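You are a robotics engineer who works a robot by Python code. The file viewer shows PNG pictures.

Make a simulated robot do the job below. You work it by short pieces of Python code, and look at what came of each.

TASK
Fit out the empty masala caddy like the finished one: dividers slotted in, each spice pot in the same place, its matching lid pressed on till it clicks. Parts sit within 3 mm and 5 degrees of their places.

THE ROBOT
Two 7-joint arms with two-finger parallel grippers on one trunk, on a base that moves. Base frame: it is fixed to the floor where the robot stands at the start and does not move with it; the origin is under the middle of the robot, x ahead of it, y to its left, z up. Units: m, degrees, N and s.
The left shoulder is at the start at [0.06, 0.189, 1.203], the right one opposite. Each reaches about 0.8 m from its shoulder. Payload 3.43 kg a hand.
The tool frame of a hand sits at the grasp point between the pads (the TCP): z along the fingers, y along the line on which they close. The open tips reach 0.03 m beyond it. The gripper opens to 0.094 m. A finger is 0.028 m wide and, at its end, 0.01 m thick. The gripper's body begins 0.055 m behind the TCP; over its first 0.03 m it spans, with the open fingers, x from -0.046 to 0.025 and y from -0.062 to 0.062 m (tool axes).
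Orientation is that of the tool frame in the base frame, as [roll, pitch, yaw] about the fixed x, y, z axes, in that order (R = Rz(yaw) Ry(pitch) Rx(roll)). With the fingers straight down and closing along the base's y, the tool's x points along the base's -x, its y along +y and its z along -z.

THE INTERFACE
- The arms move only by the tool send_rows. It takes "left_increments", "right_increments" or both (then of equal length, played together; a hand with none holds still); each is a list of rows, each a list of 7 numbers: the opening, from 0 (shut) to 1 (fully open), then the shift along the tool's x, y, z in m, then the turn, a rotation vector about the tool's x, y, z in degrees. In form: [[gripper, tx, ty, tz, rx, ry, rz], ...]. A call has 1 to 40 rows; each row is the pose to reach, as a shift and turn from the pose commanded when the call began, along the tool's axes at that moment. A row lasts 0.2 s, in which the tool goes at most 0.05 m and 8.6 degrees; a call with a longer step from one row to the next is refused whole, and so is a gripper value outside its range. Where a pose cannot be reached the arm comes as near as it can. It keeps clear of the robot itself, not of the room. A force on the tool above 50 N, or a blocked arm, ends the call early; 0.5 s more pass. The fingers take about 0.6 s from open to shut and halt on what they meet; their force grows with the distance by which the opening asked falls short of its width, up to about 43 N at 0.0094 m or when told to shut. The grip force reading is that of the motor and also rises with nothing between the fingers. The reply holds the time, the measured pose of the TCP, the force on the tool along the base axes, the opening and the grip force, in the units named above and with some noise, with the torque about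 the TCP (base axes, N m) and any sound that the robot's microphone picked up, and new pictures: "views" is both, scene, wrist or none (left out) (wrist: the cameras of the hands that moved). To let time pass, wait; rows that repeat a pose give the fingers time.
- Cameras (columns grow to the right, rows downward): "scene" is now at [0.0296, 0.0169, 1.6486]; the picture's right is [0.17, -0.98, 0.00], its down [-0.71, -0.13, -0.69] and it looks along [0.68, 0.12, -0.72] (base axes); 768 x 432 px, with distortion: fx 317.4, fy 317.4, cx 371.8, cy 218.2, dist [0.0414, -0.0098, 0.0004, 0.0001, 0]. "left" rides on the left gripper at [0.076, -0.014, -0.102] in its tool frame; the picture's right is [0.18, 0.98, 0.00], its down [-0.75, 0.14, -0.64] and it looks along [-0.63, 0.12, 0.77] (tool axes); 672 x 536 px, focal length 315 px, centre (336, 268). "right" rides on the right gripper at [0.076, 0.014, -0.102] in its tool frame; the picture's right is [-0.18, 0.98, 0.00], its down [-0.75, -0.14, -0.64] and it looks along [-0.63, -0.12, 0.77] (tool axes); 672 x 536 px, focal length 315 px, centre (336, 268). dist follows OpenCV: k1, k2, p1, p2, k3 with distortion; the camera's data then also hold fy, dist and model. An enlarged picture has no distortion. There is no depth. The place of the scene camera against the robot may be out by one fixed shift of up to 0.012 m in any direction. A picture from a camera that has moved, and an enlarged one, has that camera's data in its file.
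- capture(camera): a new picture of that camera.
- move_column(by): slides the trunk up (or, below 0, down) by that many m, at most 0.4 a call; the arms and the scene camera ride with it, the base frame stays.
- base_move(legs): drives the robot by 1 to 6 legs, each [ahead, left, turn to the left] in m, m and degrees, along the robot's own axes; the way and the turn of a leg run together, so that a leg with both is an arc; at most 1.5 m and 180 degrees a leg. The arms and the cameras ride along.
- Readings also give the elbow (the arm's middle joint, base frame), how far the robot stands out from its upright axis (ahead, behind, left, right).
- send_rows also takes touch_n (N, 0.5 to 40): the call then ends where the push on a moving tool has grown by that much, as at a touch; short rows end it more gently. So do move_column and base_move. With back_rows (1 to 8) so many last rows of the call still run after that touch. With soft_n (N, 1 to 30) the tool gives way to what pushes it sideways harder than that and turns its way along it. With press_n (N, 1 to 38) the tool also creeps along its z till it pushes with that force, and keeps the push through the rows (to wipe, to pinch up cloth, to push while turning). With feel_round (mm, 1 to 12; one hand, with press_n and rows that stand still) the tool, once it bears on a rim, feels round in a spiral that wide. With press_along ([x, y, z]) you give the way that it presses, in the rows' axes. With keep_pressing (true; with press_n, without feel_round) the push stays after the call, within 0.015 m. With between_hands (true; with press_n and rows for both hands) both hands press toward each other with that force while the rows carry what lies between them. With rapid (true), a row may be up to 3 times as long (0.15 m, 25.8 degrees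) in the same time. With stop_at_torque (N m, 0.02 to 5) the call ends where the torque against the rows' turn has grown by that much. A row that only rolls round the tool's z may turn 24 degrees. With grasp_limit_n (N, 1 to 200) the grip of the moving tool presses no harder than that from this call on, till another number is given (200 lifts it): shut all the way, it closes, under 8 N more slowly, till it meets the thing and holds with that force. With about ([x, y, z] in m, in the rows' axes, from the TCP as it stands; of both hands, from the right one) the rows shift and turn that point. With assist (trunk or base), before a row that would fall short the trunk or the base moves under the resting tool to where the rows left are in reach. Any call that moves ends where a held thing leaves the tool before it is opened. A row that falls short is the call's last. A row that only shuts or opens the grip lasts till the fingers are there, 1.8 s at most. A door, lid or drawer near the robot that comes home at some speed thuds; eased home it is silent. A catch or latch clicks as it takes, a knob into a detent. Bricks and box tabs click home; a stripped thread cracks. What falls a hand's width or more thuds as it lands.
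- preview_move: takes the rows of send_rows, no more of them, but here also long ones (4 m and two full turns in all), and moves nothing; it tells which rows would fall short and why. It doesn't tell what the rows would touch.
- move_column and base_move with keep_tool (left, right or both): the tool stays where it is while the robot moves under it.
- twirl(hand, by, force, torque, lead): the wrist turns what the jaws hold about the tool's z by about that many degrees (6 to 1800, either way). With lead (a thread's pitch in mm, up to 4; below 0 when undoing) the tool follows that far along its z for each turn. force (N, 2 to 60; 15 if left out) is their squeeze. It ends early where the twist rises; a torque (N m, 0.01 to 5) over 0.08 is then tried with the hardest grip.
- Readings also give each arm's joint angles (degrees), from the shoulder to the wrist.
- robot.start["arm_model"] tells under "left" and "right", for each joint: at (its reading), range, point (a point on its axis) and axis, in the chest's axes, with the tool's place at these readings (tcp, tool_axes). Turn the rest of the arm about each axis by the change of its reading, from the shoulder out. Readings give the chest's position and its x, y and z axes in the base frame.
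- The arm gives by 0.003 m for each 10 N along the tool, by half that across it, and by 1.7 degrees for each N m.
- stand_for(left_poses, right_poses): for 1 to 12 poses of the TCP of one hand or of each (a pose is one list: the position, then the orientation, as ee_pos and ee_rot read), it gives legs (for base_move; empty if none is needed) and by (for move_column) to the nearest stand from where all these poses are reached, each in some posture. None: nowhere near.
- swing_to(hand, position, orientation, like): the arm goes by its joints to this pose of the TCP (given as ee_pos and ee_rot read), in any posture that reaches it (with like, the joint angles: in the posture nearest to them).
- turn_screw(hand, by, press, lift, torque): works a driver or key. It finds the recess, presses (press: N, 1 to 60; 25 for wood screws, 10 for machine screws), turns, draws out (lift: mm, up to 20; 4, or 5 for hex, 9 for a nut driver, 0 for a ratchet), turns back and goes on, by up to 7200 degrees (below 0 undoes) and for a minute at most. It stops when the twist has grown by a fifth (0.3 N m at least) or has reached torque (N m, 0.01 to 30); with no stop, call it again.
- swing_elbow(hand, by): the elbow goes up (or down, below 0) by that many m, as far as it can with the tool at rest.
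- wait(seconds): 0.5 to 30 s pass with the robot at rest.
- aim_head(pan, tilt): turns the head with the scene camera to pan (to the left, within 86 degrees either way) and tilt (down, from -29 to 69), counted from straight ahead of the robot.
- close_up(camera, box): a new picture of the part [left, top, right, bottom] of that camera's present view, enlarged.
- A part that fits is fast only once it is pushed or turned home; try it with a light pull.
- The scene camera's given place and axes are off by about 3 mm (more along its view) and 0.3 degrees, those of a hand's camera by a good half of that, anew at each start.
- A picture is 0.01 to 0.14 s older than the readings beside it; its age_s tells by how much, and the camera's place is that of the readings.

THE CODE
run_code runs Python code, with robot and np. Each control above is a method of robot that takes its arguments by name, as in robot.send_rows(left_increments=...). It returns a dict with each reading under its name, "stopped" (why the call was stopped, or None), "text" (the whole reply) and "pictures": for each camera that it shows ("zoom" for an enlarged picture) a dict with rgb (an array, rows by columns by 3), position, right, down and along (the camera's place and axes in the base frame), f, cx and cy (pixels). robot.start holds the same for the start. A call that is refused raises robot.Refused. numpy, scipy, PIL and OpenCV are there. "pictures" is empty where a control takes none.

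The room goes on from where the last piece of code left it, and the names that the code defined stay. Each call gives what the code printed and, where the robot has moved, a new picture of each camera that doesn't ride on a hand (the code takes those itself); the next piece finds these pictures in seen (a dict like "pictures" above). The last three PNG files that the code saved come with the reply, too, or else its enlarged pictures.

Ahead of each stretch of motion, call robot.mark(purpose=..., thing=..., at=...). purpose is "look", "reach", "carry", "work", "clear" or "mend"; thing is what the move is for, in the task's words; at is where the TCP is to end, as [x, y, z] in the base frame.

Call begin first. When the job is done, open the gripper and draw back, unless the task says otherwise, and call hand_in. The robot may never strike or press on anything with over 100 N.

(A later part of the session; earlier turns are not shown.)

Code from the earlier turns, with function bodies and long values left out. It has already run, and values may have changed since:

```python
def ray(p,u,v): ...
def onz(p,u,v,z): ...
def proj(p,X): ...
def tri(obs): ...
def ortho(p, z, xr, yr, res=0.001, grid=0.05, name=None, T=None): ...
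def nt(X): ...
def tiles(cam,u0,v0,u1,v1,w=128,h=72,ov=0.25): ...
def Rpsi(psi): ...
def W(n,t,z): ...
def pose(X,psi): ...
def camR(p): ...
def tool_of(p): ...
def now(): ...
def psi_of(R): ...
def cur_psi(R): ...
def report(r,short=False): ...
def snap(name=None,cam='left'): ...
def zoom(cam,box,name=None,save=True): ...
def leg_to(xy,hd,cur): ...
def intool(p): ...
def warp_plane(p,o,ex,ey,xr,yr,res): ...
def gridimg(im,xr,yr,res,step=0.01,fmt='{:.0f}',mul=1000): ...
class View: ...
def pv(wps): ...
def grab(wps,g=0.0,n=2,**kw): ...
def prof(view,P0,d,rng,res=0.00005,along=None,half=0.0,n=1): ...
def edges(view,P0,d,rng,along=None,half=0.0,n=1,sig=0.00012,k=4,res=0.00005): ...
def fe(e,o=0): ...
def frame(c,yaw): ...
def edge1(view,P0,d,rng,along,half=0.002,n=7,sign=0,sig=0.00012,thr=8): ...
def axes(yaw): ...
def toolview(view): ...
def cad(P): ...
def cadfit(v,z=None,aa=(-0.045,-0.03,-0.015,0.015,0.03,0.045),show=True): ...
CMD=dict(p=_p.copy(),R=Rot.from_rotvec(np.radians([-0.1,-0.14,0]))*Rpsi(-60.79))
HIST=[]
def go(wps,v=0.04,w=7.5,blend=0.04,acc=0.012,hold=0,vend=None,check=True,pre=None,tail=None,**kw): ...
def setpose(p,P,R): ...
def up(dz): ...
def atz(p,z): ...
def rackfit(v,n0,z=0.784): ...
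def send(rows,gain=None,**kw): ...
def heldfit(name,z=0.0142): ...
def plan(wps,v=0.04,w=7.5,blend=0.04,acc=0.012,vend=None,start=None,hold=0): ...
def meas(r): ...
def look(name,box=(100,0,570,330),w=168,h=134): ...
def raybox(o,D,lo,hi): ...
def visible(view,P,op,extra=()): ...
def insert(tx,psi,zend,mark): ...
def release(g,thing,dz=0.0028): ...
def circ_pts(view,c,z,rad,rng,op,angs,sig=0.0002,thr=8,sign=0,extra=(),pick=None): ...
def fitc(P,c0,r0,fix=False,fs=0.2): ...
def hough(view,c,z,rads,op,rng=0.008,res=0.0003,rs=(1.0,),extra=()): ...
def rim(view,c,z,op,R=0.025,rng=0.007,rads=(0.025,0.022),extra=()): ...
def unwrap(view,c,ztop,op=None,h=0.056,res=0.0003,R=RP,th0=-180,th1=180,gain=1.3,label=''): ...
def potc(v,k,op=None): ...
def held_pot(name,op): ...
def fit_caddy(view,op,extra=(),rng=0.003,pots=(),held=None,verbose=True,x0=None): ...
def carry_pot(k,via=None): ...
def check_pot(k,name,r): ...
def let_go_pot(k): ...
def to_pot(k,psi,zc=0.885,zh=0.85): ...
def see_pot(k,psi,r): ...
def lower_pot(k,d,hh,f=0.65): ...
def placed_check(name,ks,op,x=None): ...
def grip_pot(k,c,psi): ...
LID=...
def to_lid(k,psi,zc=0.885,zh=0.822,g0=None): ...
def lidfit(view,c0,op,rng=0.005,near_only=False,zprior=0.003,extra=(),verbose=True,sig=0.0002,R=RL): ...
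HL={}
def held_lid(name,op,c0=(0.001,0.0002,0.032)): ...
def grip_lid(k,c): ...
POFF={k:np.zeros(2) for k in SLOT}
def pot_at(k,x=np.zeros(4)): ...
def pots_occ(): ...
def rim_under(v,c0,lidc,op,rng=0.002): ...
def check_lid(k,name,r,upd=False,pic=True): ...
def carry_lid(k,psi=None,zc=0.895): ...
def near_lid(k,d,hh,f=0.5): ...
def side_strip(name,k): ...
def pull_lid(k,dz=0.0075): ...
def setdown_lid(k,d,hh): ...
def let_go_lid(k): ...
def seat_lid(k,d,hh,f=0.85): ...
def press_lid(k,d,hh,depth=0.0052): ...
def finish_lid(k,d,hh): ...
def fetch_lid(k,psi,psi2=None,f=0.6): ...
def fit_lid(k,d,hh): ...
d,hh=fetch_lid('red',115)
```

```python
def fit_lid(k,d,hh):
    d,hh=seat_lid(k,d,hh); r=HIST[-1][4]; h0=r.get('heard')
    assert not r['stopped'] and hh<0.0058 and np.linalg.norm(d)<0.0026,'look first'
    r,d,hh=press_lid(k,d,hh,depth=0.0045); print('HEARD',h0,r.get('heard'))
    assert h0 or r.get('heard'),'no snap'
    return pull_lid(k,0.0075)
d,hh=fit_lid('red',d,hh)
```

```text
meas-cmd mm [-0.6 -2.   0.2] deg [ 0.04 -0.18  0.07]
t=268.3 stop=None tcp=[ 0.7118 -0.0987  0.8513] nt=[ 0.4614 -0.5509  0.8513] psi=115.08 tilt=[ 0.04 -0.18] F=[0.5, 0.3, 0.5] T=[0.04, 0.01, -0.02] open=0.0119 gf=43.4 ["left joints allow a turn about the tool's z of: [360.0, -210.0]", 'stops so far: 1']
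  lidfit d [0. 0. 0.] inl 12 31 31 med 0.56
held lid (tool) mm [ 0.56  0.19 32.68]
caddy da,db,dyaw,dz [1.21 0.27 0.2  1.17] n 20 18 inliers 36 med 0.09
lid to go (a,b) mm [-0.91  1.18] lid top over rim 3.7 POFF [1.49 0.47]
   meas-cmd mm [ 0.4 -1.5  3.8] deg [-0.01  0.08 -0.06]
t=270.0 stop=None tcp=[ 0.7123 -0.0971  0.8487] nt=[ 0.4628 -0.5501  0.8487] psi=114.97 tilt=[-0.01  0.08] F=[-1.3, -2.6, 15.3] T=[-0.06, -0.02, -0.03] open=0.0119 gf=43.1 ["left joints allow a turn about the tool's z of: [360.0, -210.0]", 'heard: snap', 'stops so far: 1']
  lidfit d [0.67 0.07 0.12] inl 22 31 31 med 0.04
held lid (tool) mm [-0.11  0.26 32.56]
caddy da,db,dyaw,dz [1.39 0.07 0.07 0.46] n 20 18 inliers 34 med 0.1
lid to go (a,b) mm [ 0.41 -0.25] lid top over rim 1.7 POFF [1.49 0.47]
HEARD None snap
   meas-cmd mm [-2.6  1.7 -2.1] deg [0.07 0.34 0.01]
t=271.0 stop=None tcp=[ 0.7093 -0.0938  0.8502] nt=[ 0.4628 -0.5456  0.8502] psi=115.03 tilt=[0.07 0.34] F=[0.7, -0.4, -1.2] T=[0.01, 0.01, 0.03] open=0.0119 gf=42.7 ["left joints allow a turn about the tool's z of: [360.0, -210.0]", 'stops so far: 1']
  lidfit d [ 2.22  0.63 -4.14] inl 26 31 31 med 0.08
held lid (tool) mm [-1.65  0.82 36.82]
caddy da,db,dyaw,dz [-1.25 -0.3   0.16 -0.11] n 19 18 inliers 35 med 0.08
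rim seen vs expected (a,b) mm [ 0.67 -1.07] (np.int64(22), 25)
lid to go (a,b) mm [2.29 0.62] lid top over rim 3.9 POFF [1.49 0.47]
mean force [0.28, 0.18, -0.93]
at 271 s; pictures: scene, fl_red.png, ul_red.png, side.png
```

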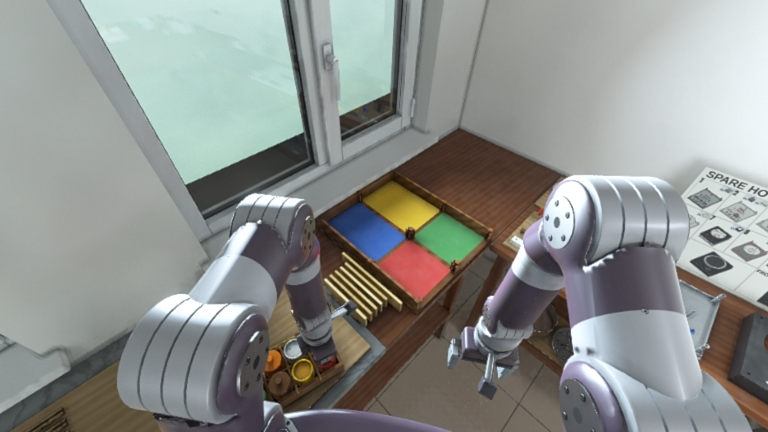

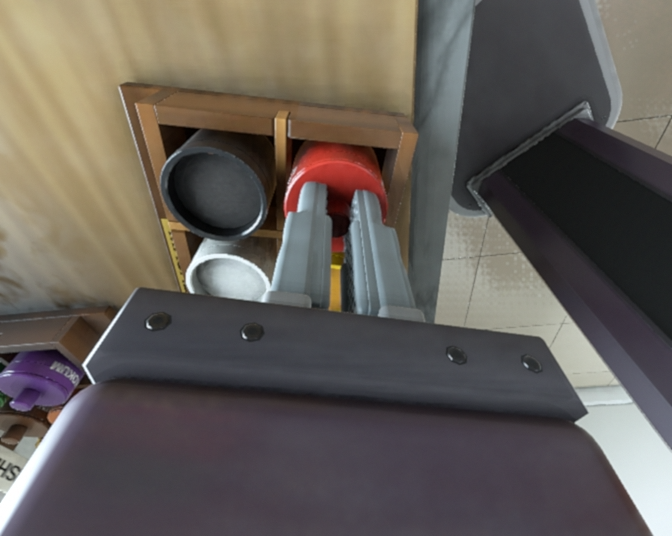

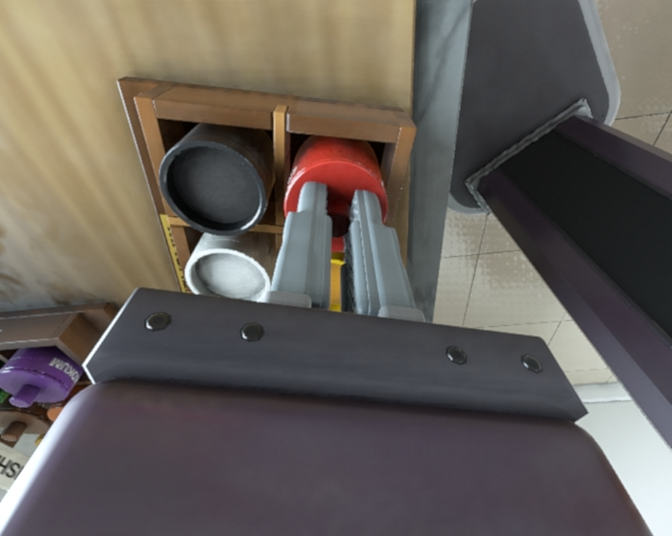

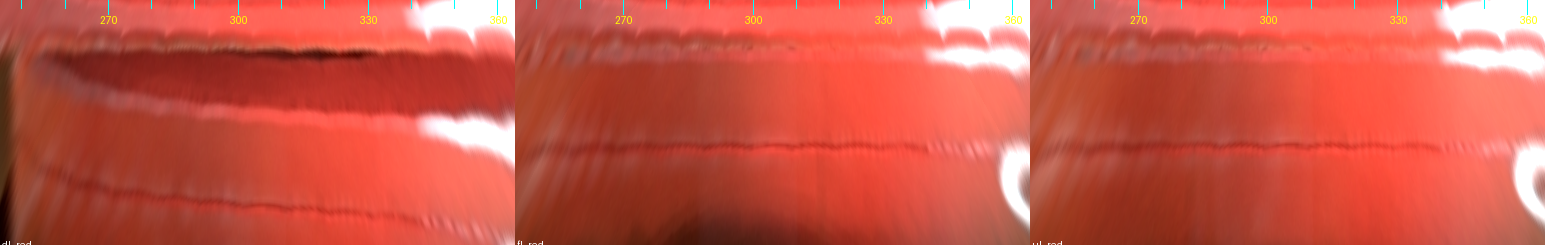

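```python
finish_lid('red',d,hh)
d,hh=fetch_lid('yellow',115)
```

```text
pot offset now mm [-0.8  -0.15]
   meas-cmd mm [-1.8 -2.  -0.4] deg [-0.06  0.4   0.04]
t=271.9 stop=None tcp=[ 0.7093 -0.0971  0.8489] nt=[ 0.4606 -0.548   0.8489] psi=115.07 tilt=[-0.06  0.4 ] F=[-0.9, 0.7, -0.2] T=[0.0, 0.0, 0.04] open=0.0119 gf=43.1 ["left joints allow a turn about the tool's z of: [360.0, -210.0]", 'stops so far: 1']
  lidfit d [0.63 0.04 0.21] inl 22 31 31 med 0.04
held lid (tool) mm [-0.07  0.24 32.47]
caddy da,db,dyaw,dz [ 0.35 -1.81  0.16  0.03] n 21 17 inliers 35 med 0.1
lid to go (a,b) mm [0.97 0.75] lid top over rim 2.3 POFF [1.49 0.47]
pot offset mm [ 0.52 -0.27]
   meas-cmd mm [ 0.8 -0.4 -0.6] deg [ 0.02 -0.12 -0.01]
t=272.9 stop=None tcp=[ 0.7115 -0.096   0.849 ] nt=[ 0.463  -0.5487  0.849 ] psi=115.02 tilt=[ 0.02 -0.12] F=[0.3, -0.6, 0.2] T=[-0.02, -0.01, 0.0] open=0.0221 gf=0.0 ["left joints allow a turn about the tool's z of: [360.0, -210.0]", 'stops so far: 1']
   meas-cmd mm [ 0.8 -0.8 -2. ] deg [-0.21  0.1  -0.21]
t=278.3 stop=None tcp=[0.4132 0.3751 0.823 ] nt=[0.5581 0.0007 0.823 ] psi=114.79 tilt=[-0.21  0.1 ] F=[-1.1, 0.1, 0.3] T=[-0.01, -0.01, -0.03] open=0.0301 gf=0.0 ["left joints allow a turn about the tool's z of: [190.0, -150.0]", 'stops so far: 1']
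  lidfit d [ 1.61 -1.06  0.63] inl 49 54 54 med 0.05
lid at [ 0.5585 -0.0001  0.7646]
   meas-cmd mm [0.3 2.3 1.3] deg [-0.24 -0.   -0.11]
t=280.3 stop=None tcp=[0.4139 0.3778 0.7979] nt=[0.5604 0.0023 0.7979] psi=114.76 tilt=[-0.24 -0.  ] F=[-1.0, -0.4, 4.9] T=[0.03, -0.03, 0.01] open=0.0126 gf=43.3 ["left joints allow a turn about the tool's z of: [190.0, -150.0]", 'stops so far: 1']
  lidfit d [ 0.54  0.07 -1.23] inl 24 30 30 med 0.04
held lid (tool) mm [ 0.46  0.27 33.23]
   meas-cmd mm [ 1.   2.4 -0.9] deg [-0.07 -0.11 -0.  ]
t=285.4 stop=None tcp=[ 0.6819 -0.0422  0.8721] nt=[ 0.4772 -0.4889  0.8721] psi=114.87 tilt=[-0.07 -0.11] F=[0.0, 0.9, -0.2] T=[0.01, -0.03, 0.05] open=0.0126 gf=42.6 ["left joints allow a turn about the tool's z of: [360.0, -220.0]", 'stops so far: 1']
  lidfit d [ 0.4  -0.32 -0.5 ] inl 24 30 30 med 0.08
held lid (tool) mm [ 0.06 -0.05 33.73]
caddy da,db,dyaw,dz [-0.09  0.98  0.1  -0.79] n 10 34 inliers 39 med 0.06
rim seen vs expected (a,b) mm [-0.7   0.16] (np.int64(31), 38)
lid to go (a,b) mm [ 0.77 -0.89] lid top over rim 25.9 POFF [-0.5  -0.24]
   meas-cmd mm [-2.6 -0.5  1.4] deg [ 0.02 -0.13 -0.05]
t=286.5 stop=None tcp=[ 0.6791 -0.0434  0.8586] nt=[ 0.4743 -0.4879  0.8586] psi=114.82 tilt=[ 0.02 -0.13] F=[0.3, 0.5, -1.1] T=[-0.02, 0.01, 0.02] open=0.0126 gf=42.6 ["left joints allow a turn about the tool's z of: [360.0, -220.0]", 'stops so far: 1']
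  lidfit d [ 0.11 -0.15 -0.15] inl 22 30 30 med 0.05
held lid (tool) mm [ 0.35  0.12 33.38]
caddy da,db,dyaw,dz [ 0.19  0.25  0.05 -0.6 ] n 11 28 inliers 33 med 0.09
rim seen vs expected (a,b) mm [ 0.03 -0.26] (np.int64(22), 31)
lid to go (a,b) mm [1.41 1.34] lid top over rim 12.2 POFF [-0.5  -0.24]
at 287 s; pictures: scene, cl_yellow.png, dl_yellow.png, under.png
```

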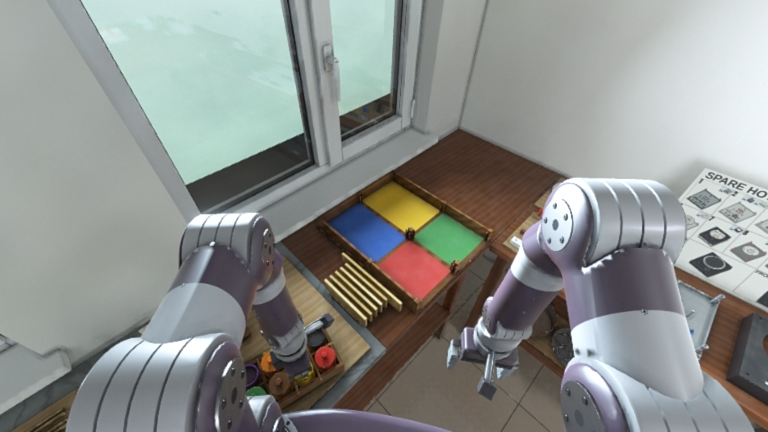

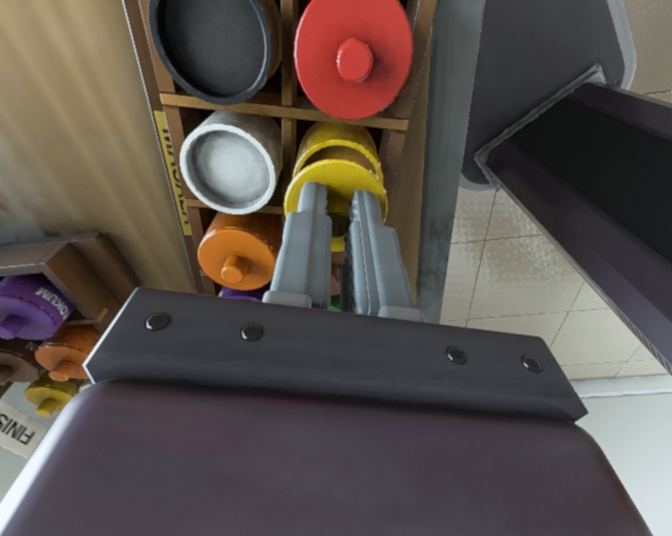

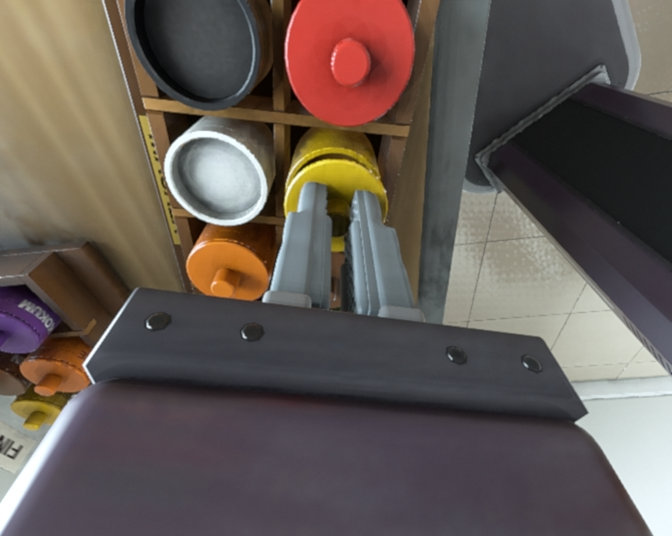

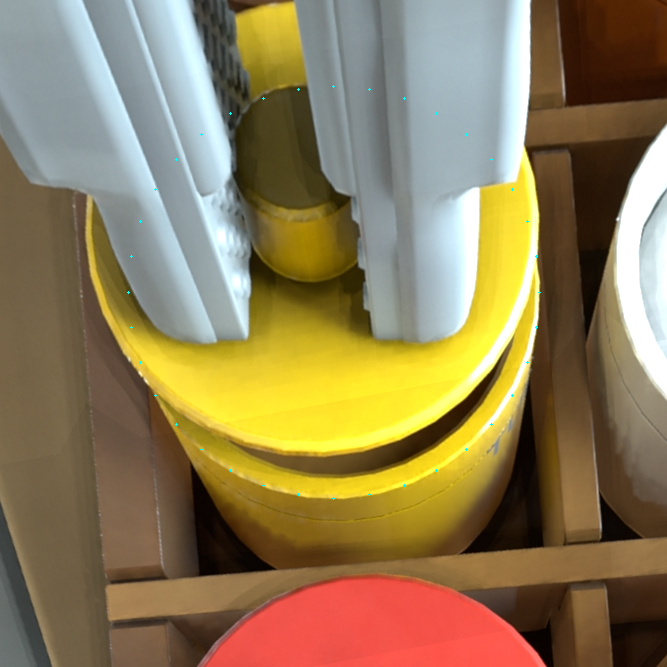

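```python
d,hh=fit_lid('yellow',d,hh)
```

```text
meas-cmd mm [-0.4 -0.7  2.2] deg [ 0.04  0.03 -0.01]
t=288.1 stop=None tcp=[ 0.6821 -0.0442  0.8512] nt=[ 0.476  -0.4905  0.8512] psi=114.84 tilt=[0.04 0.03] F=[-0.5, 0.3, -0.4] T=[0.01, -0.03, -0.04] open=0.0126 gf=43.6 ["left joints allow a turn about the tool's z of: [360.0, -220.0]", 'stops so far: 1']
  lidfit d [ 0.4  -0.02  0.36] inl 23 30 30 med 0.08
held lid (tool) mm [ 0.06  0.25 32.87]
caddy da,db,dyaw,dz [0.1  0.04 0.1  0.6 ] n 8 27 inliers 31 med 0.09
lid to go (a,b) mm [-0.77 -0.96] lid top over rim 3.5 POFF [-0.5  -0.24]
   meas-cmd mm [-1.1 -0.5  6. ] deg [ 0.23 -0.14 -0.07]
t=289.4 stop=None tcp=[ 0.6813 -0.0442  0.8493] nt=[ 0.4754 -0.49    0.8493] psi=114.78 tilt=[ 0.23 -0.14] F=[0.0, 2.6, 12.4] T=[0.15, 0.0, -0.01] open=0.0126 gf=43.3 ["left joints allow a turn about the tool's z of: [360.0, -220.0]", 'heard: snap', 'stops so far: 1']
  lidfit d [ 1.1   0.2  -1.43] inl 23 30 30 med 0.05
held lid (tool) mm [-0.64  0.48 34.66]
caddy da,db,dyaw,dz [-0.1   0.27  0.06  0.95] n 8 27 inliers 31 med 0.07
lid to go (a,b) mm [-0.55 -0.19] lid top over rim 1.4 POFF [-0.5  -0.24]
HEARD None snap
   meas-cmd mm [ 0.5 -0.7  1.6] deg [ 0.    0.02 -0.04]
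t=290.5 stop=None tcp=[ 0.6829 -0.0444  0.8524] nt=[ 0.4764 -0.4912  0.8524] psi=114.81 tilt=[0.   0.02] F=[-0.1, -0.5, -1.1] T=[0.03, -0.03, 0.01] open=0.0126 gf=43.0 ["left joints allow a turn about the tool's z of: [360.0, -220.0]", 'stops so far: 1']
  lidfit d [ 1.09  0.2  -1.41] inl 23 30 30 med 0.05
held lid (tool) mm [-0.64  0.47 34.64]
caddy da,db,dyaw,dz [1.19 1.36 0.08 0.38] n 7 30 inliers 33 med 0.12
lid to go (a,b) mm [-0.28 -0.19] lid top over rim 5.0 POFF [-0.5  -0.24]
mean force [0.06, 0.45, -0.11]
at 291 s; pictures: scene, fl_yellow.png, ul_yellow.png, side.png
```

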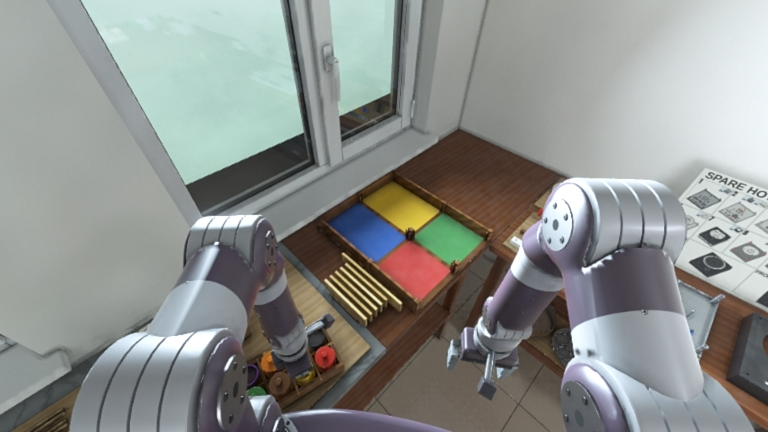

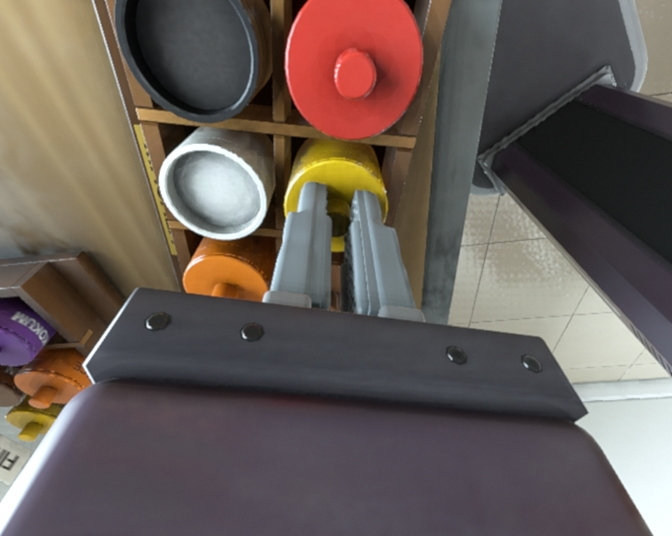

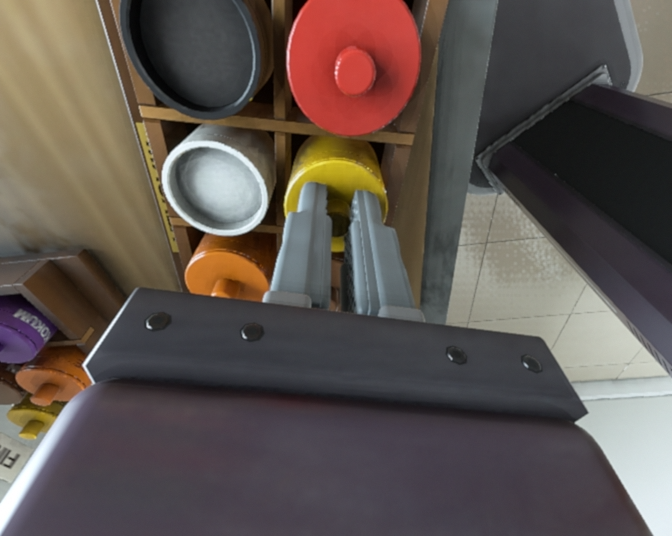

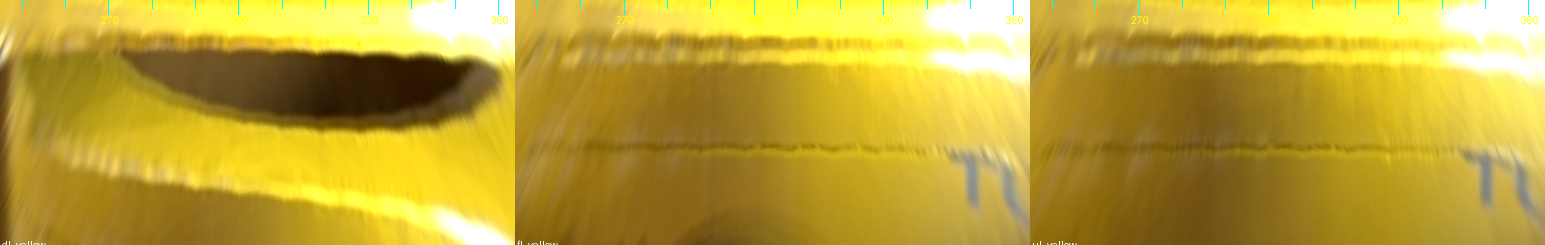

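```python
finish_lid('yellow',d,min(hh,0.0052))
d,hh=fetch_lid('white',115)
```

```text
pot offset now mm [-0.22 -0.04]
   meas-cmd mm [ 1.  -1.2  0.6] deg [ 0.02  0.03 -0.11]
t=291.4 stop=None tcp=[ 0.6835 -0.0451  0.8482] nt=[ 0.4764 -0.4922  0.8482] psi=114.73 tilt=[0.02 0.03] F=[-0.7, 0.2, -1.2] T=[-0.01, -0.03, -0.02] open=0.0126 gf=43.6 ["left joints allow a turn about the tool's z of: [360.0, -220.0]", 'stops so far: 1']
  lidfit d [0. 0. 0.] inl 2 30 30 med 0.55
held lid (tool) mm [ 0.46  0.27 33.23]
caddy da,db,dyaw,dz [ 1.24  1.56  0.04 -0.32] n 7 30 inliers 33 med 0.08
lid to go (a,b) mm [-1.19 -0.24] lid top over rim 1.5 POFF [-0.5  -0.24]
pot offset mm [0.69 0.  ]
   meas-cmd mm [ 0.7 -0.8  0.2] deg [-0.01  0.09 -0.07]
t=292.2 stop=None tcp=[ 0.6835 -0.045   0.8486] nt=[ 0.4765 -0.4921  0.8486] psi=114.74 tilt=[-0.01  0.09] F=[0.2, -0.7, 0.3] T=[0.01, 0.04, 0.0] open=0.0224 gf=0.1 ["left joints allow a turn about the tool's z of: [360.0, -220.0]", 'stops so far: 1']
   meas-cmd mm [-3.  -0.7  1. ] deg [0.12 0.08 0.19]
t=297.7 stop=None tcp=[0.3746 0.4723 0.826 ] nt=[0.5947 0.0987 0.826 ] psi=115.19 tilt=[0.12 0.08] F=[-0.2, -0.1, -0.3] T=[0.06, -0.01, -0.06] open=0.0305 gf=0.0 ["left joints allow a turn about the tool's z of: [180.0, -150.0]", 'stops so far: 1']
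  lidfit d [-0.54 -0.55  0.65] inl 52 60 60 med 0.08
lid at [0.5967 0.0972 0.7646]
   meas-cmd mm [1.6 0.  0.7] deg [ 0.02 -0.02  0.04]
t=299.7 stop=None tcp=[0.3776 0.4731 0.7973] nt=[0.5974 0.0973 0.7973] psi=115.15 tilt=[ 0.02 -0.02] F=[0.5, 0.7, 4.6] T=[0.0, -0.08, 0.02] open=0.0122 gf=43.2 ["left joints allow a turn about the tool's z of: [180.0, -150.0]", 'stops so far: 1']
  lidfit d [ 0.76 -0.04 -0.07] inl 21 30 30 med 0.04
held lid (tool) mm [ 0.24  0.16 32.07]
   meas-cmd mm [-0.3 -0.   3.7] deg [-0.06  0.17  0.09]
t=305.5 stop=None tcp=[ 0.7324 -0.0161  0.8756] nt=[ 0.5321 -0.5035  0.8756] psi=115.20 tilt=[-0.06  0.17] F=[0.2, 0.2, -0.4] T=[0.02, 0.02, 0.04] open=0.0122 gf=42.7 ["left joints allow a turn about the tool's z of: [360.0, -220.0]", 'stops so far: 1']
  lidfit d [ 0.97 -0.38 -1.85] inl 26 29 29 med 0.11
held lid (tool) mm [-0.74 -0.22 33.93]
caddy da,db,dyaw,dz [ 0.43 -0.43  0.17  0.83] n 10 31 inliers 41 med 0.08
rim seen vs expected (a,b) mm [0.09 0.07] (np.int64(28), 39)
lid to go (a,b) mm [0.56 0.13] lid top over rim 28.9 POFF [ 0.89 -0.13]
   meas-cmd mm [ 2.1  1.  -2.3] deg [-0.08 -0.17  0.1 ]
t=306.8 stop=None tcp=[ 0.7347 -0.0154  0.8554] nt=[ 0.5343 -0.5045  0.8554] psi=115.27 tilt=[-0.08 -0.17] F=[-0.1, 0.0, -0.7] T=[0.0, -0.02, 0.01] open=0.0122 gf=42.8 ["left joints allow a turn about the tool's z of: [360.0, -220.0]", 'stops so far: 1']
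  lidfit d [ 0.33 -0.4  -0.02] inl 22 28 29 med 0.13
held lid (tool) mm [-0.09 -0.24 32.09]
caddy da,db,dyaw,dz [0.79 1.31 0.16 1.59] n 8 30 inliers 33 med 0.09
rim seen vs expected (a,b) mm [ 0.04 -0.24] (np.int64(10), 10)
lid to go (a,b) mm [ 0.3  -0.69] lid top over rim 7.9 POFF [ 0.89 -0.13]
at 307 s; pictures: scene, cl_white.png, dl_white.png, under.png
```

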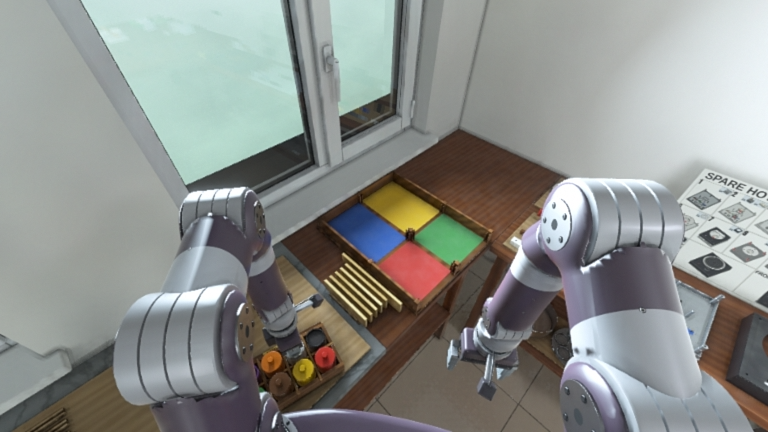

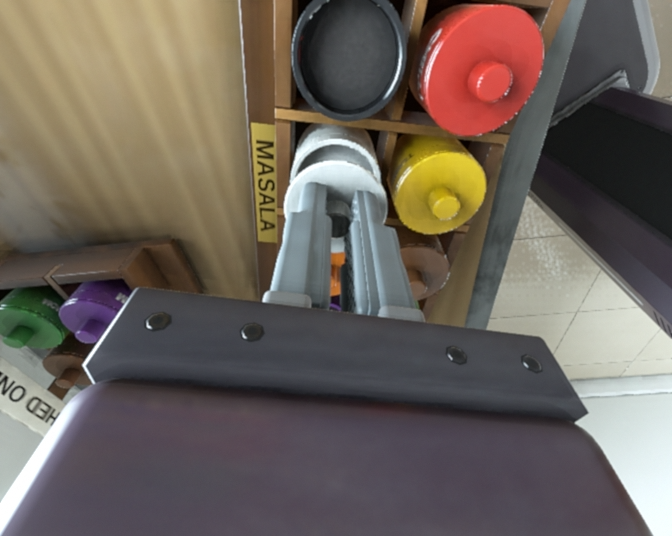

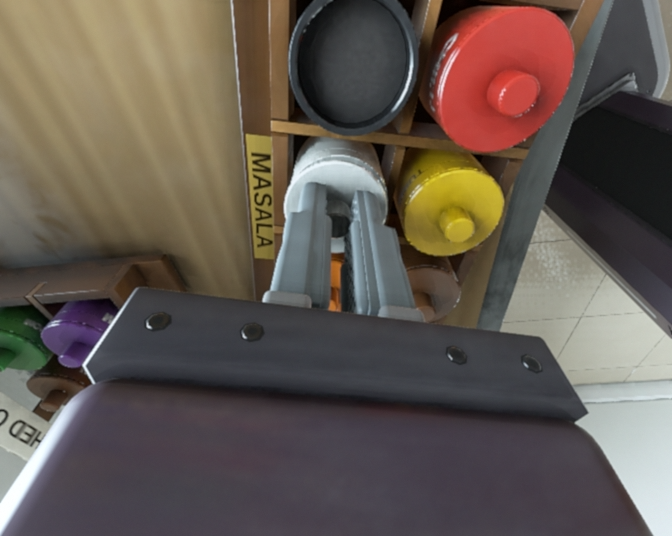

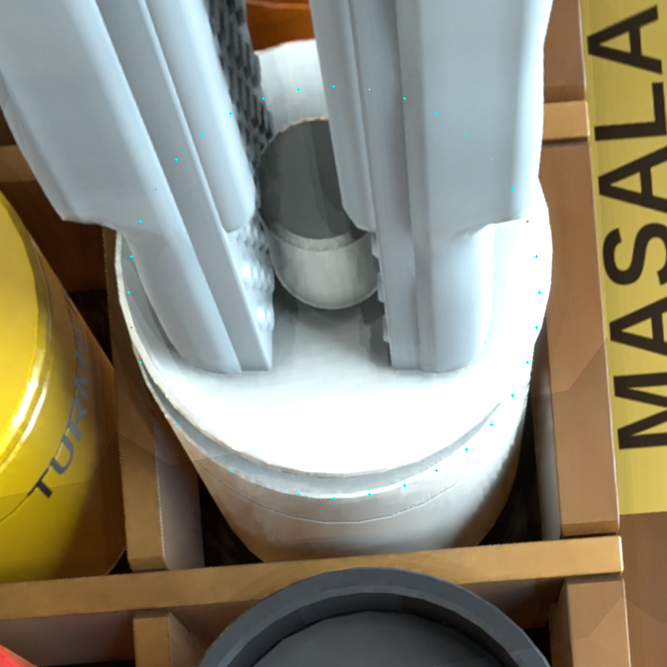

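```python
d,hh=fit_lid('white',d,hh)
```

```text
meas-cmd mm [-0.2 -0.  -3. ] deg [-0.1  -0.23 -0.  ]
t=307.9 stop=None tcp=[ 0.7327 -0.0166  0.8495] nt=[ 0.532  -0.504   0.8495] psi=115.20 tilt=[-0.1  -0.23] F=[0.6, 0.5, -0.2] T=[-0.01, 0.02, -0.01] open=0.0122 gf=43.4 ["left joints allow a turn about the tool's z of: [360.0, -220.0]", 'stops so far: 1']
  lidfit d [ 0.37 -0.23 -0.01] inl 27 29 29 med 0.13
held lid (tool) mm [-0.13 -0.07 32.08]
caddy da,db,dyaw,dz [ 0.75  0.3  -0.05 -0.36] n 7 30 inliers 36 med 0.09
lid to go (a,b) mm [0.3  0.52] lid top over rim 4.0 POFF [ 0.89 -0.13]
   meas-cmd mm [-0.8  0.2  3.5] deg [ 0.03 -0.34  0.04]
t=309.2 stop=None tcp=[ 0.732  -0.0164  0.8486] nt=[ 0.5317 -0.5035  0.8486] psi=115.24 tilt=[ 0.03 -0.34] F=[0.1, 0.1, 19.6] T=[0.06, 0.12, 0.01] open=0.0122 gf=43.0 ["left joints allow a turn about the tool's z of: [360.0, -220.0]", 'heard: snap', 'stops so far: 1']
  lidfit d [-0.55 -0.29  0.15] inl 21 29 29 med 0.05
held lid (tool) mm [ 0.79 -0.13 31.92]
caddy da,db,dyaw,dz [ 0.22 -0.09  0.02 -0.07] n 8 29 inliers 36 med 0.08
lid to go (a,b) mm [0.27 0.52] lid top over rim 2.8 POFF [ 0.89 -0.13]
HEARD None snap
   meas-cmd mm [-1.3 -1.1 -3.2] deg [-0.05 -0.16 -0.04]
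t=310.3 stop=None tcp=[ 0.7315 -0.0177  0.8493] nt=[ 0.5304 -0.504   0.8493] psi=115.17 tilt=[-0.05 -0.16] F=[0.2, 0.7, -0.6] T=[-0.01, 0.01, 0.01] open=0.0122 gf=42.7 ["left joints allow a turn about the tool's z of: [360.0, -220.0]", 'stops so far: 1']
  lidfit d [-0.59 -0.22  0.2 ] inl 24 28 29 med 0.02
held lid (tool) mm [ 0.83 -0.06 31.88]
caddy da,db,dyaw,dz [ 0.94 -0.56 -0.05 -0.46] n 5 30 inliers 33 med 0.09
lid to go (a,b) mm [0.19 1.24] lid top over rim 3.9 POFF [ 0.89 -0.13]
mean force [0.2, 0.32, -1.39]
at 310 s; pictures: scene, fl_white.png, ul_white.png, side.png
```

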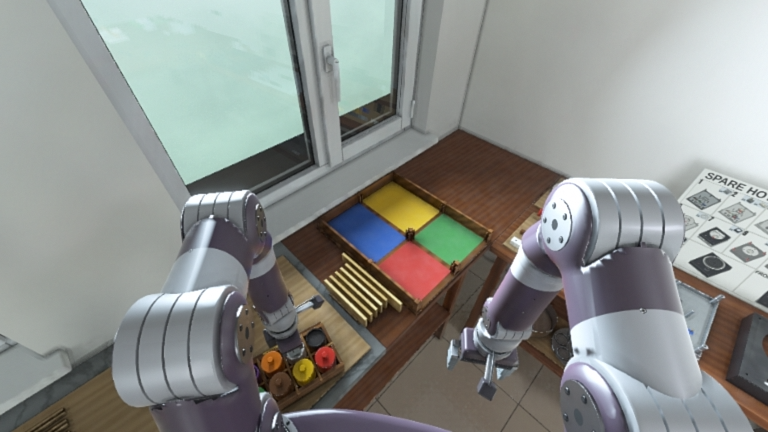

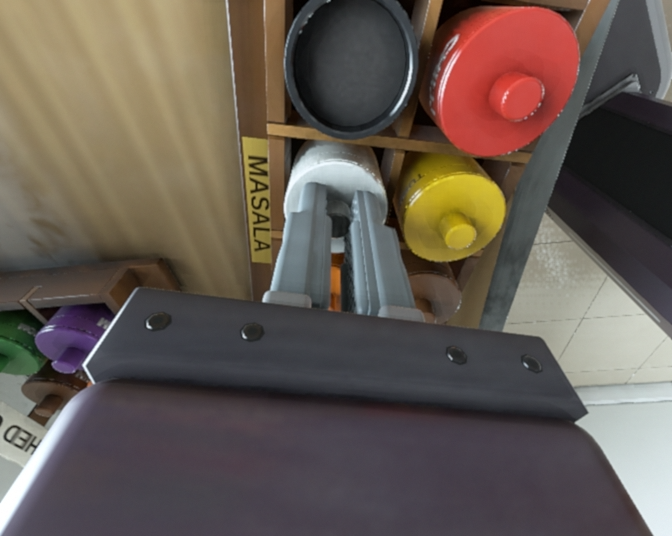

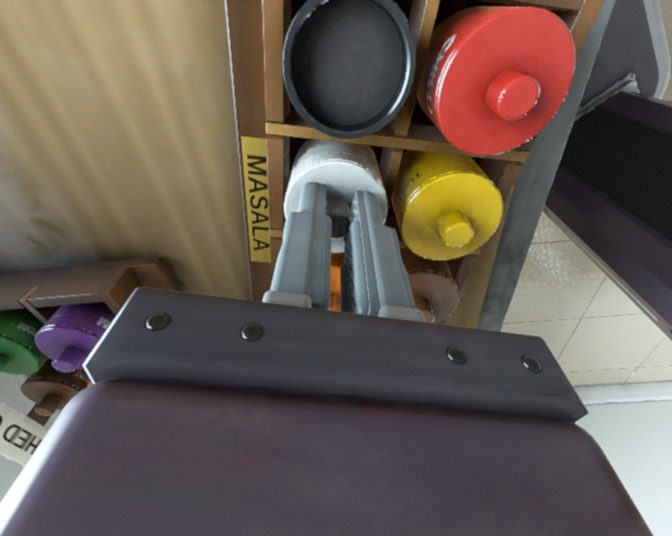

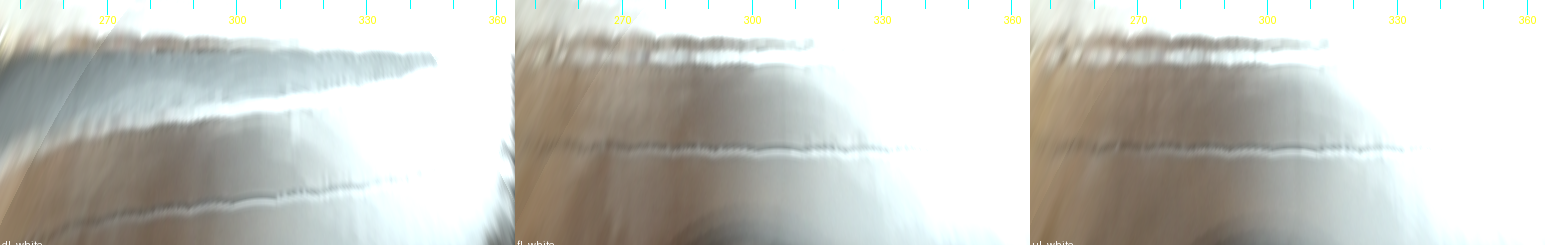

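```python
VIA=W(0.60,-0.30,0)
def to_lid(k,psi,zc=0.885,zh=0.822,g0=None):
    t=atz(LID[k],zh)
    robot.mark(purpose='reach',thing=k+' lid',at=atz(t,0.7965).tolist())
    r=go([(atz(CMD['p'],zc),None,g0,0.025),(atz(VIA,zc),psi,0.28),(atz(t,zc),psi,0.33),(t,psi,0.33,0.02)],blend=[(0.025,0.04),0.15,(0.07,0.045)],hold=1,acc=0.011)
    look('pl_'+k,(200,60,480,330)); return r
def carry_lid(k,psi=None,zc=0.895):
    psi=cur_psi(CMD['R']) if psi is None else psi
    t=pot_at(k)-Rpsi(psi).apply(HL[k]); t[2]+=0.026
    robot.mark(purpose='carry',thing=k+' lid',at=atz(t,0.849).tolist())
    r=go([(atz(CMD['p'],zc),None,None,0.03),(atz(VIA,zc),psi,None),(atz(t,zc),psi,None),(t,psi,None,0.015)],blend=[(0.06,0.08),0.15,(0.07,0.02)],hold=1,acc=0.011)
    return check_lid(k,'cl_'+k,r,upd=True)
finish_lid('white',d,hh-0.0005)
d,hh=fetch_lid('black',115)
```

```text
pot offset now mm [ 0.7  -1.37]
   meas-cmd mm [-0.4  0.  -1.7] deg [-0.13 -0.22 -0.  ]
t=311.1 stop=None tcp=[ 0.7327 -0.0159  0.8479] nt=[ 0.5325 -0.5036  0.8479] psi=115.19 tilt=[-0.13 -0.22] F=[-0.3, -0.5, 1.1] T=[-0.06, -0.01, -0.03] open=0.0122 gf=43.3 ["left joints allow a turn about the tool's z of: [360.0, -220.0]", 'stops so far: 1']
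  lidfit d [-0.59 -0.22  0.19] inl 23 27 29 med 0.02
held lid (tool) mm [ 0.83 -0.06 31.88]
caddy da,db,dyaw,dz [ 0.5   0.05 -0.06 -0.92] n 7 29 inliers 34 med 0.08
lid to go (a,b) mm [ 0.61 -0.05] lid top over rim 2.9 POFF [ 0.89 -0.13]
pot offset mm [ 0.28 -0.08]
   meas-cmd mm [-0.3  0.4 -1.6] deg [-0.15 -0.16  0.01]
t=311.8 stop=None tcp=[ 0.7327 -0.0156  0.8481] nt=[ 0.5327 -0.5033  0.8481] psi=115.20 tilt=[-0.15 -0.16] F=[0.6, -0.1, 1.5] T=[-0.02, 0.01, 0.01] open=0.0224 gf=0.1 ["left joints allow a turn about the tool's z of: [360.0, -220.0]", 'stops so far: 1']
   meas-cmd mm [1.  0.9 1.3] deg [ 0.18 -0.08 -0.14]
t=317.1 stop=None tcp=[0.3433 0.3291 0.8263] nt=[0.4754 0.0136 0.8263] psi=114.86 tilt=[ 0.18 -0.08] F=[-0.5, 0.2, 0.8] T=[0.0, 0.0, -0.02] open=0.0303 gf=0.0 ["left joints allow a turn about the tool's z of: [180.0, -160.0]", 'stops so far: 1']
  lidfit d [0.45 1.16 0.36] inl 49 59 59 med 0.09
lid at [0.4751 0.0141 0.7644]
   meas-cmd mm [ 0.8 -0.6  2.2] deg [-0.06  0.07 -0.11]
t=319.0 stop=None tcp=[0.3436 0.3292 0.7986] nt=[0.4757 0.0134 0.7986] psi=114.80 tilt=[-0.06  0.07] F=[0.3, -1.0, 3.2] T=[0.03, -0.06, 0.0] open=0.0121 gf=42.7 ["left joints allow a turn about the tool's z of: [180.0, -160.0]", 'stops so far: 1']
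  lidfit d [ 2.46 -0.15 -3.12] inl 15 30 30 med 0.23
held lid (tool) mm [-1.46  0.05 35.12]
   meas-cmd mm [ 0.5 -0.8  0.3] deg [-0.14  0.12 -0.09]
t=324.2 stop=None tcp=[ 0.7628 -0.069   0.8752] nt=[ 0.5192 -0.5631  0.8752] psi=114.83 tilt=[-0.14  0.12] F=[-1.0, 1.3, -0.5] T=[-0.01, 0.01, -0.03] open=0.0121 gf=43.1 ["left joints allow a turn about the tool's z of: [290.0, -210.0]", 'stops so far: 1']
  lidfit d [-1.02  0.36  1.18] inl 24 29 29 med 0.05
held lid (tool) mm [-0.44  0.42 33.94]
caddy da,db,dyaw,dz [-0.17  0.09  0.04 -0.06] n 18 17 inliers 34 med 0.05
rim seen vs expected (a,b) mm [ 0.38 -0.41] (np.int64(34), 35)
lid to go (a,b) mm [-0.83 -0.22] lid top over rim 26.4 POFF [ 0.38 -0.41]
   meas-cmd mm [-0.7  0.3 -0.7] deg [-0.07  0.1   0.04]
t=326.2 stop=None tcp=[ 0.7617 -0.0683  0.8592] nt=[ 0.5188 -0.5619  0.8592] psi=114.90 tilt=[-0.07  0.1 ] F=[-0.5, 0.1, 0.3] T=[0.03, -0.03, 0.03] open=0.0121 gf=42.6 ["left joints allow a turn about the tool's z of: [360.0, -210.0]", 'stops so far: 1']
  lidfit d [-0.79  0.32  0.61] inl 26 29 29 med 0.02
held lid (tool) mm [-0.67  0.37 34.52]
caddy da,db,dyaw,dz [-0.07  0.42  0.14 -0.16] n 19 18 inliers 36 med 0.04
rim seen vs expected (a,b) mm [-0.27  0.27] (np.int64(22), 22)
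lid to go (a,b) mm [0.35 0.83] lid top over rim 10.4 POFF [ 0.38 -0.41]
at 326 s; pictures: scene, cl_black.png, dl_black.png, under.png
```

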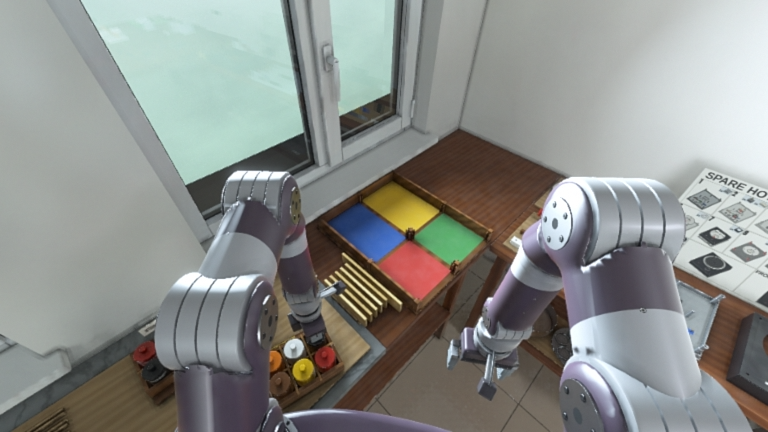

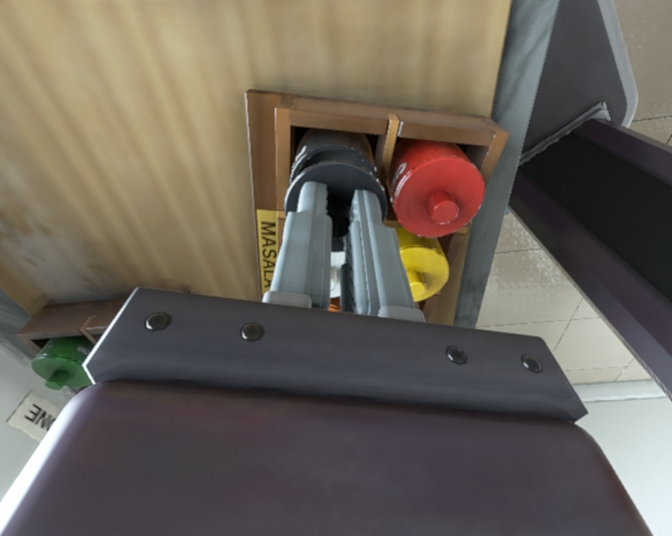

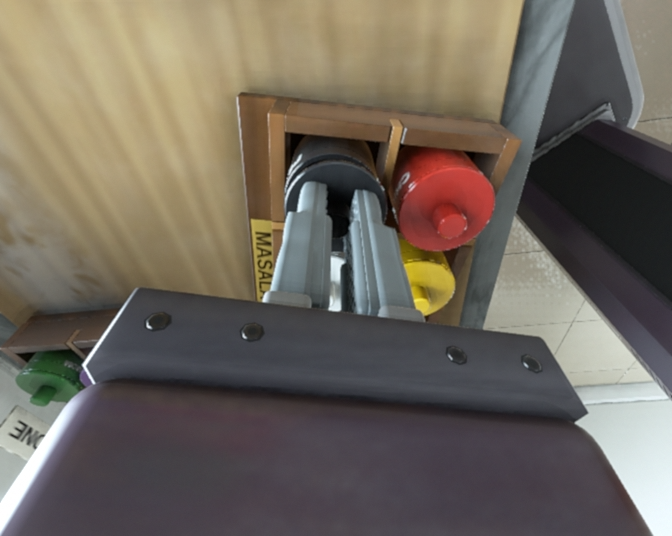

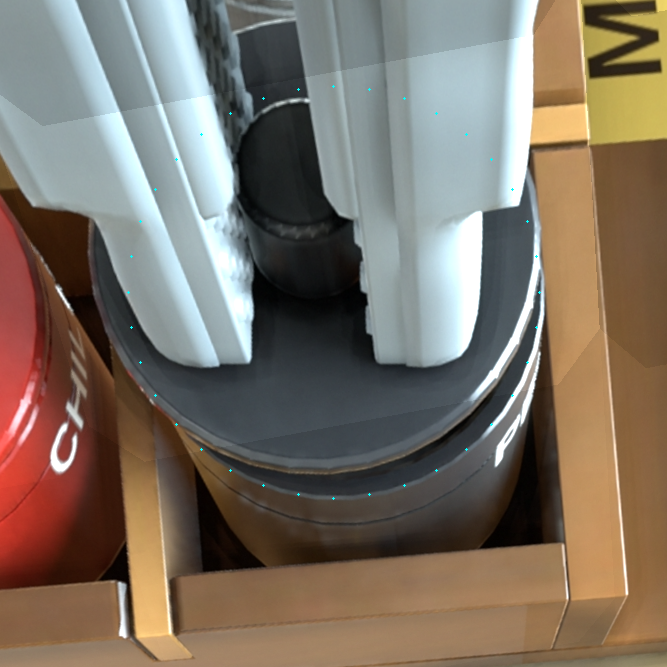

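```python
HL['black']=np.array([-0.0001,0.00025,0.0333]); POFF['black']=np.array([0.2,-0.25])
d,hh=check_lid('black','dl_black',HIST[-1][4])
d,hh=fit_lid('black',d,hh)
```

```text
lidfit d [ 0.45  0.11 -0.9 ] inl 26 29 29 med 0.03
held lid (tool) mm [-0.55  0.36 34.2 ]
caddy da,db,dyaw,dz [-0.07  0.41  0.14 -0.15] n 19 17 inliers 35 med 0.04
rim seen vs expected (a,b) mm [-0.07  0.08] (np.int64(17), 17)
lid to go (a,b) mm [-1.17  1.29] lid top over rim 12.3 POFF [ 0.2  -0.25]
   meas-cmd mm [-0.8  1.2 -1.5] deg [-0.02  0.23  0.06]
t=327.8 stop=None tcp=[ 0.7619 -0.0659  0.8495] nt=[ 0.5205 -0.5602  0.8495] psi=114.94 tilt=[-0.02  0.23] F=[0.4, -1.5, 0.0] T=[-0.05, 0.01, 0.02] open=0.0121 gf=42.6 ["left joints allow a turn about the tool's z of: [360.0, -210.0]", 'stops so far: 1']
  lidfit d [-0.97 -0.25  0.92] inl 25 29 29 med 0.07
held lid (tool) mm [ 0.87 -0.   32.38]
caddy da,db,dyaw,dz [-0.14  0.74  0.15 -0.7 ] n 19 18 inliers 36 med 0.05
lid to go (a,b) mm [0.8  0.38] lid top over rim 3.1 POFF [ 0.2  -0.25]
   meas-cmd mm [-0.9 -0.1  4.1] deg [ 0.1   0.04 -0.06]
t=329.1 stop=None tcp=[ 0.7615 -0.0668  0.8488] nt=[ 0.5197 -0.5606  0.8488] psi=114.83 tilt=[0.1  0.04] F=[-1.5, 0.9, 15.3] T=[0.06, 0.1, 0.01] open=0.0121 gf=43.2 ["left joints allow a turn about the tool's z of: [360.0, -210.0]", 'heard: snap', 'stops so far: 1']
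  lidfit d [ 2.39  0.34 -1.47] inl 29 29 29 med 0.02
held lid (tool) mm [-2.49  0.59 34.77]
caddy da,db,dyaw,dz [-0.68 -0.2   0.01 -0.04] n 18 17 inliers 34 med 0.05
lid to go (a,b) mm [-0.26 -0.15] lid top over rim 1.8 POFF [ 0.2  -0.25]
HEARD None snap
   meas-cmd mm [ 0.4  1.  -1. ] deg [ 0.05  0.   -0.01]
t=330.2 stop=None tcp=[ 0.7628 -0.0658  0.8513] nt=[ 0.5213 -0.5607  0.8513] psi=114.88 tilt=[0.05 0.  ] F=[-0.2, 0.1, -0.7] T=[0.01, 0.02, 0.04] open=0.0121 gf=42.8 ["left joints allow a turn about the tool's z of: [360.0, -210.0]", 'stops so far: 1']
  lidfit d [ 2.08  0.29 -0.61] inl 28 29 29 med 0.03
held lid (tool) mm [-2.18  0.54 33.91]
caddy da,db,dyaw,dz [-0.77  0.31  0.08 -0.67] n 18 17 inliers 35 med 0.05
lid to go (a,b) mm [-0.13 -1.22] lid top over rim 4.8 POFF [ 0.2  -0.25]
mean force [0.24, -0.04, -0.88]
at 330 s; pictures: scene, fl_black.png, ul_black.png, side.png
```

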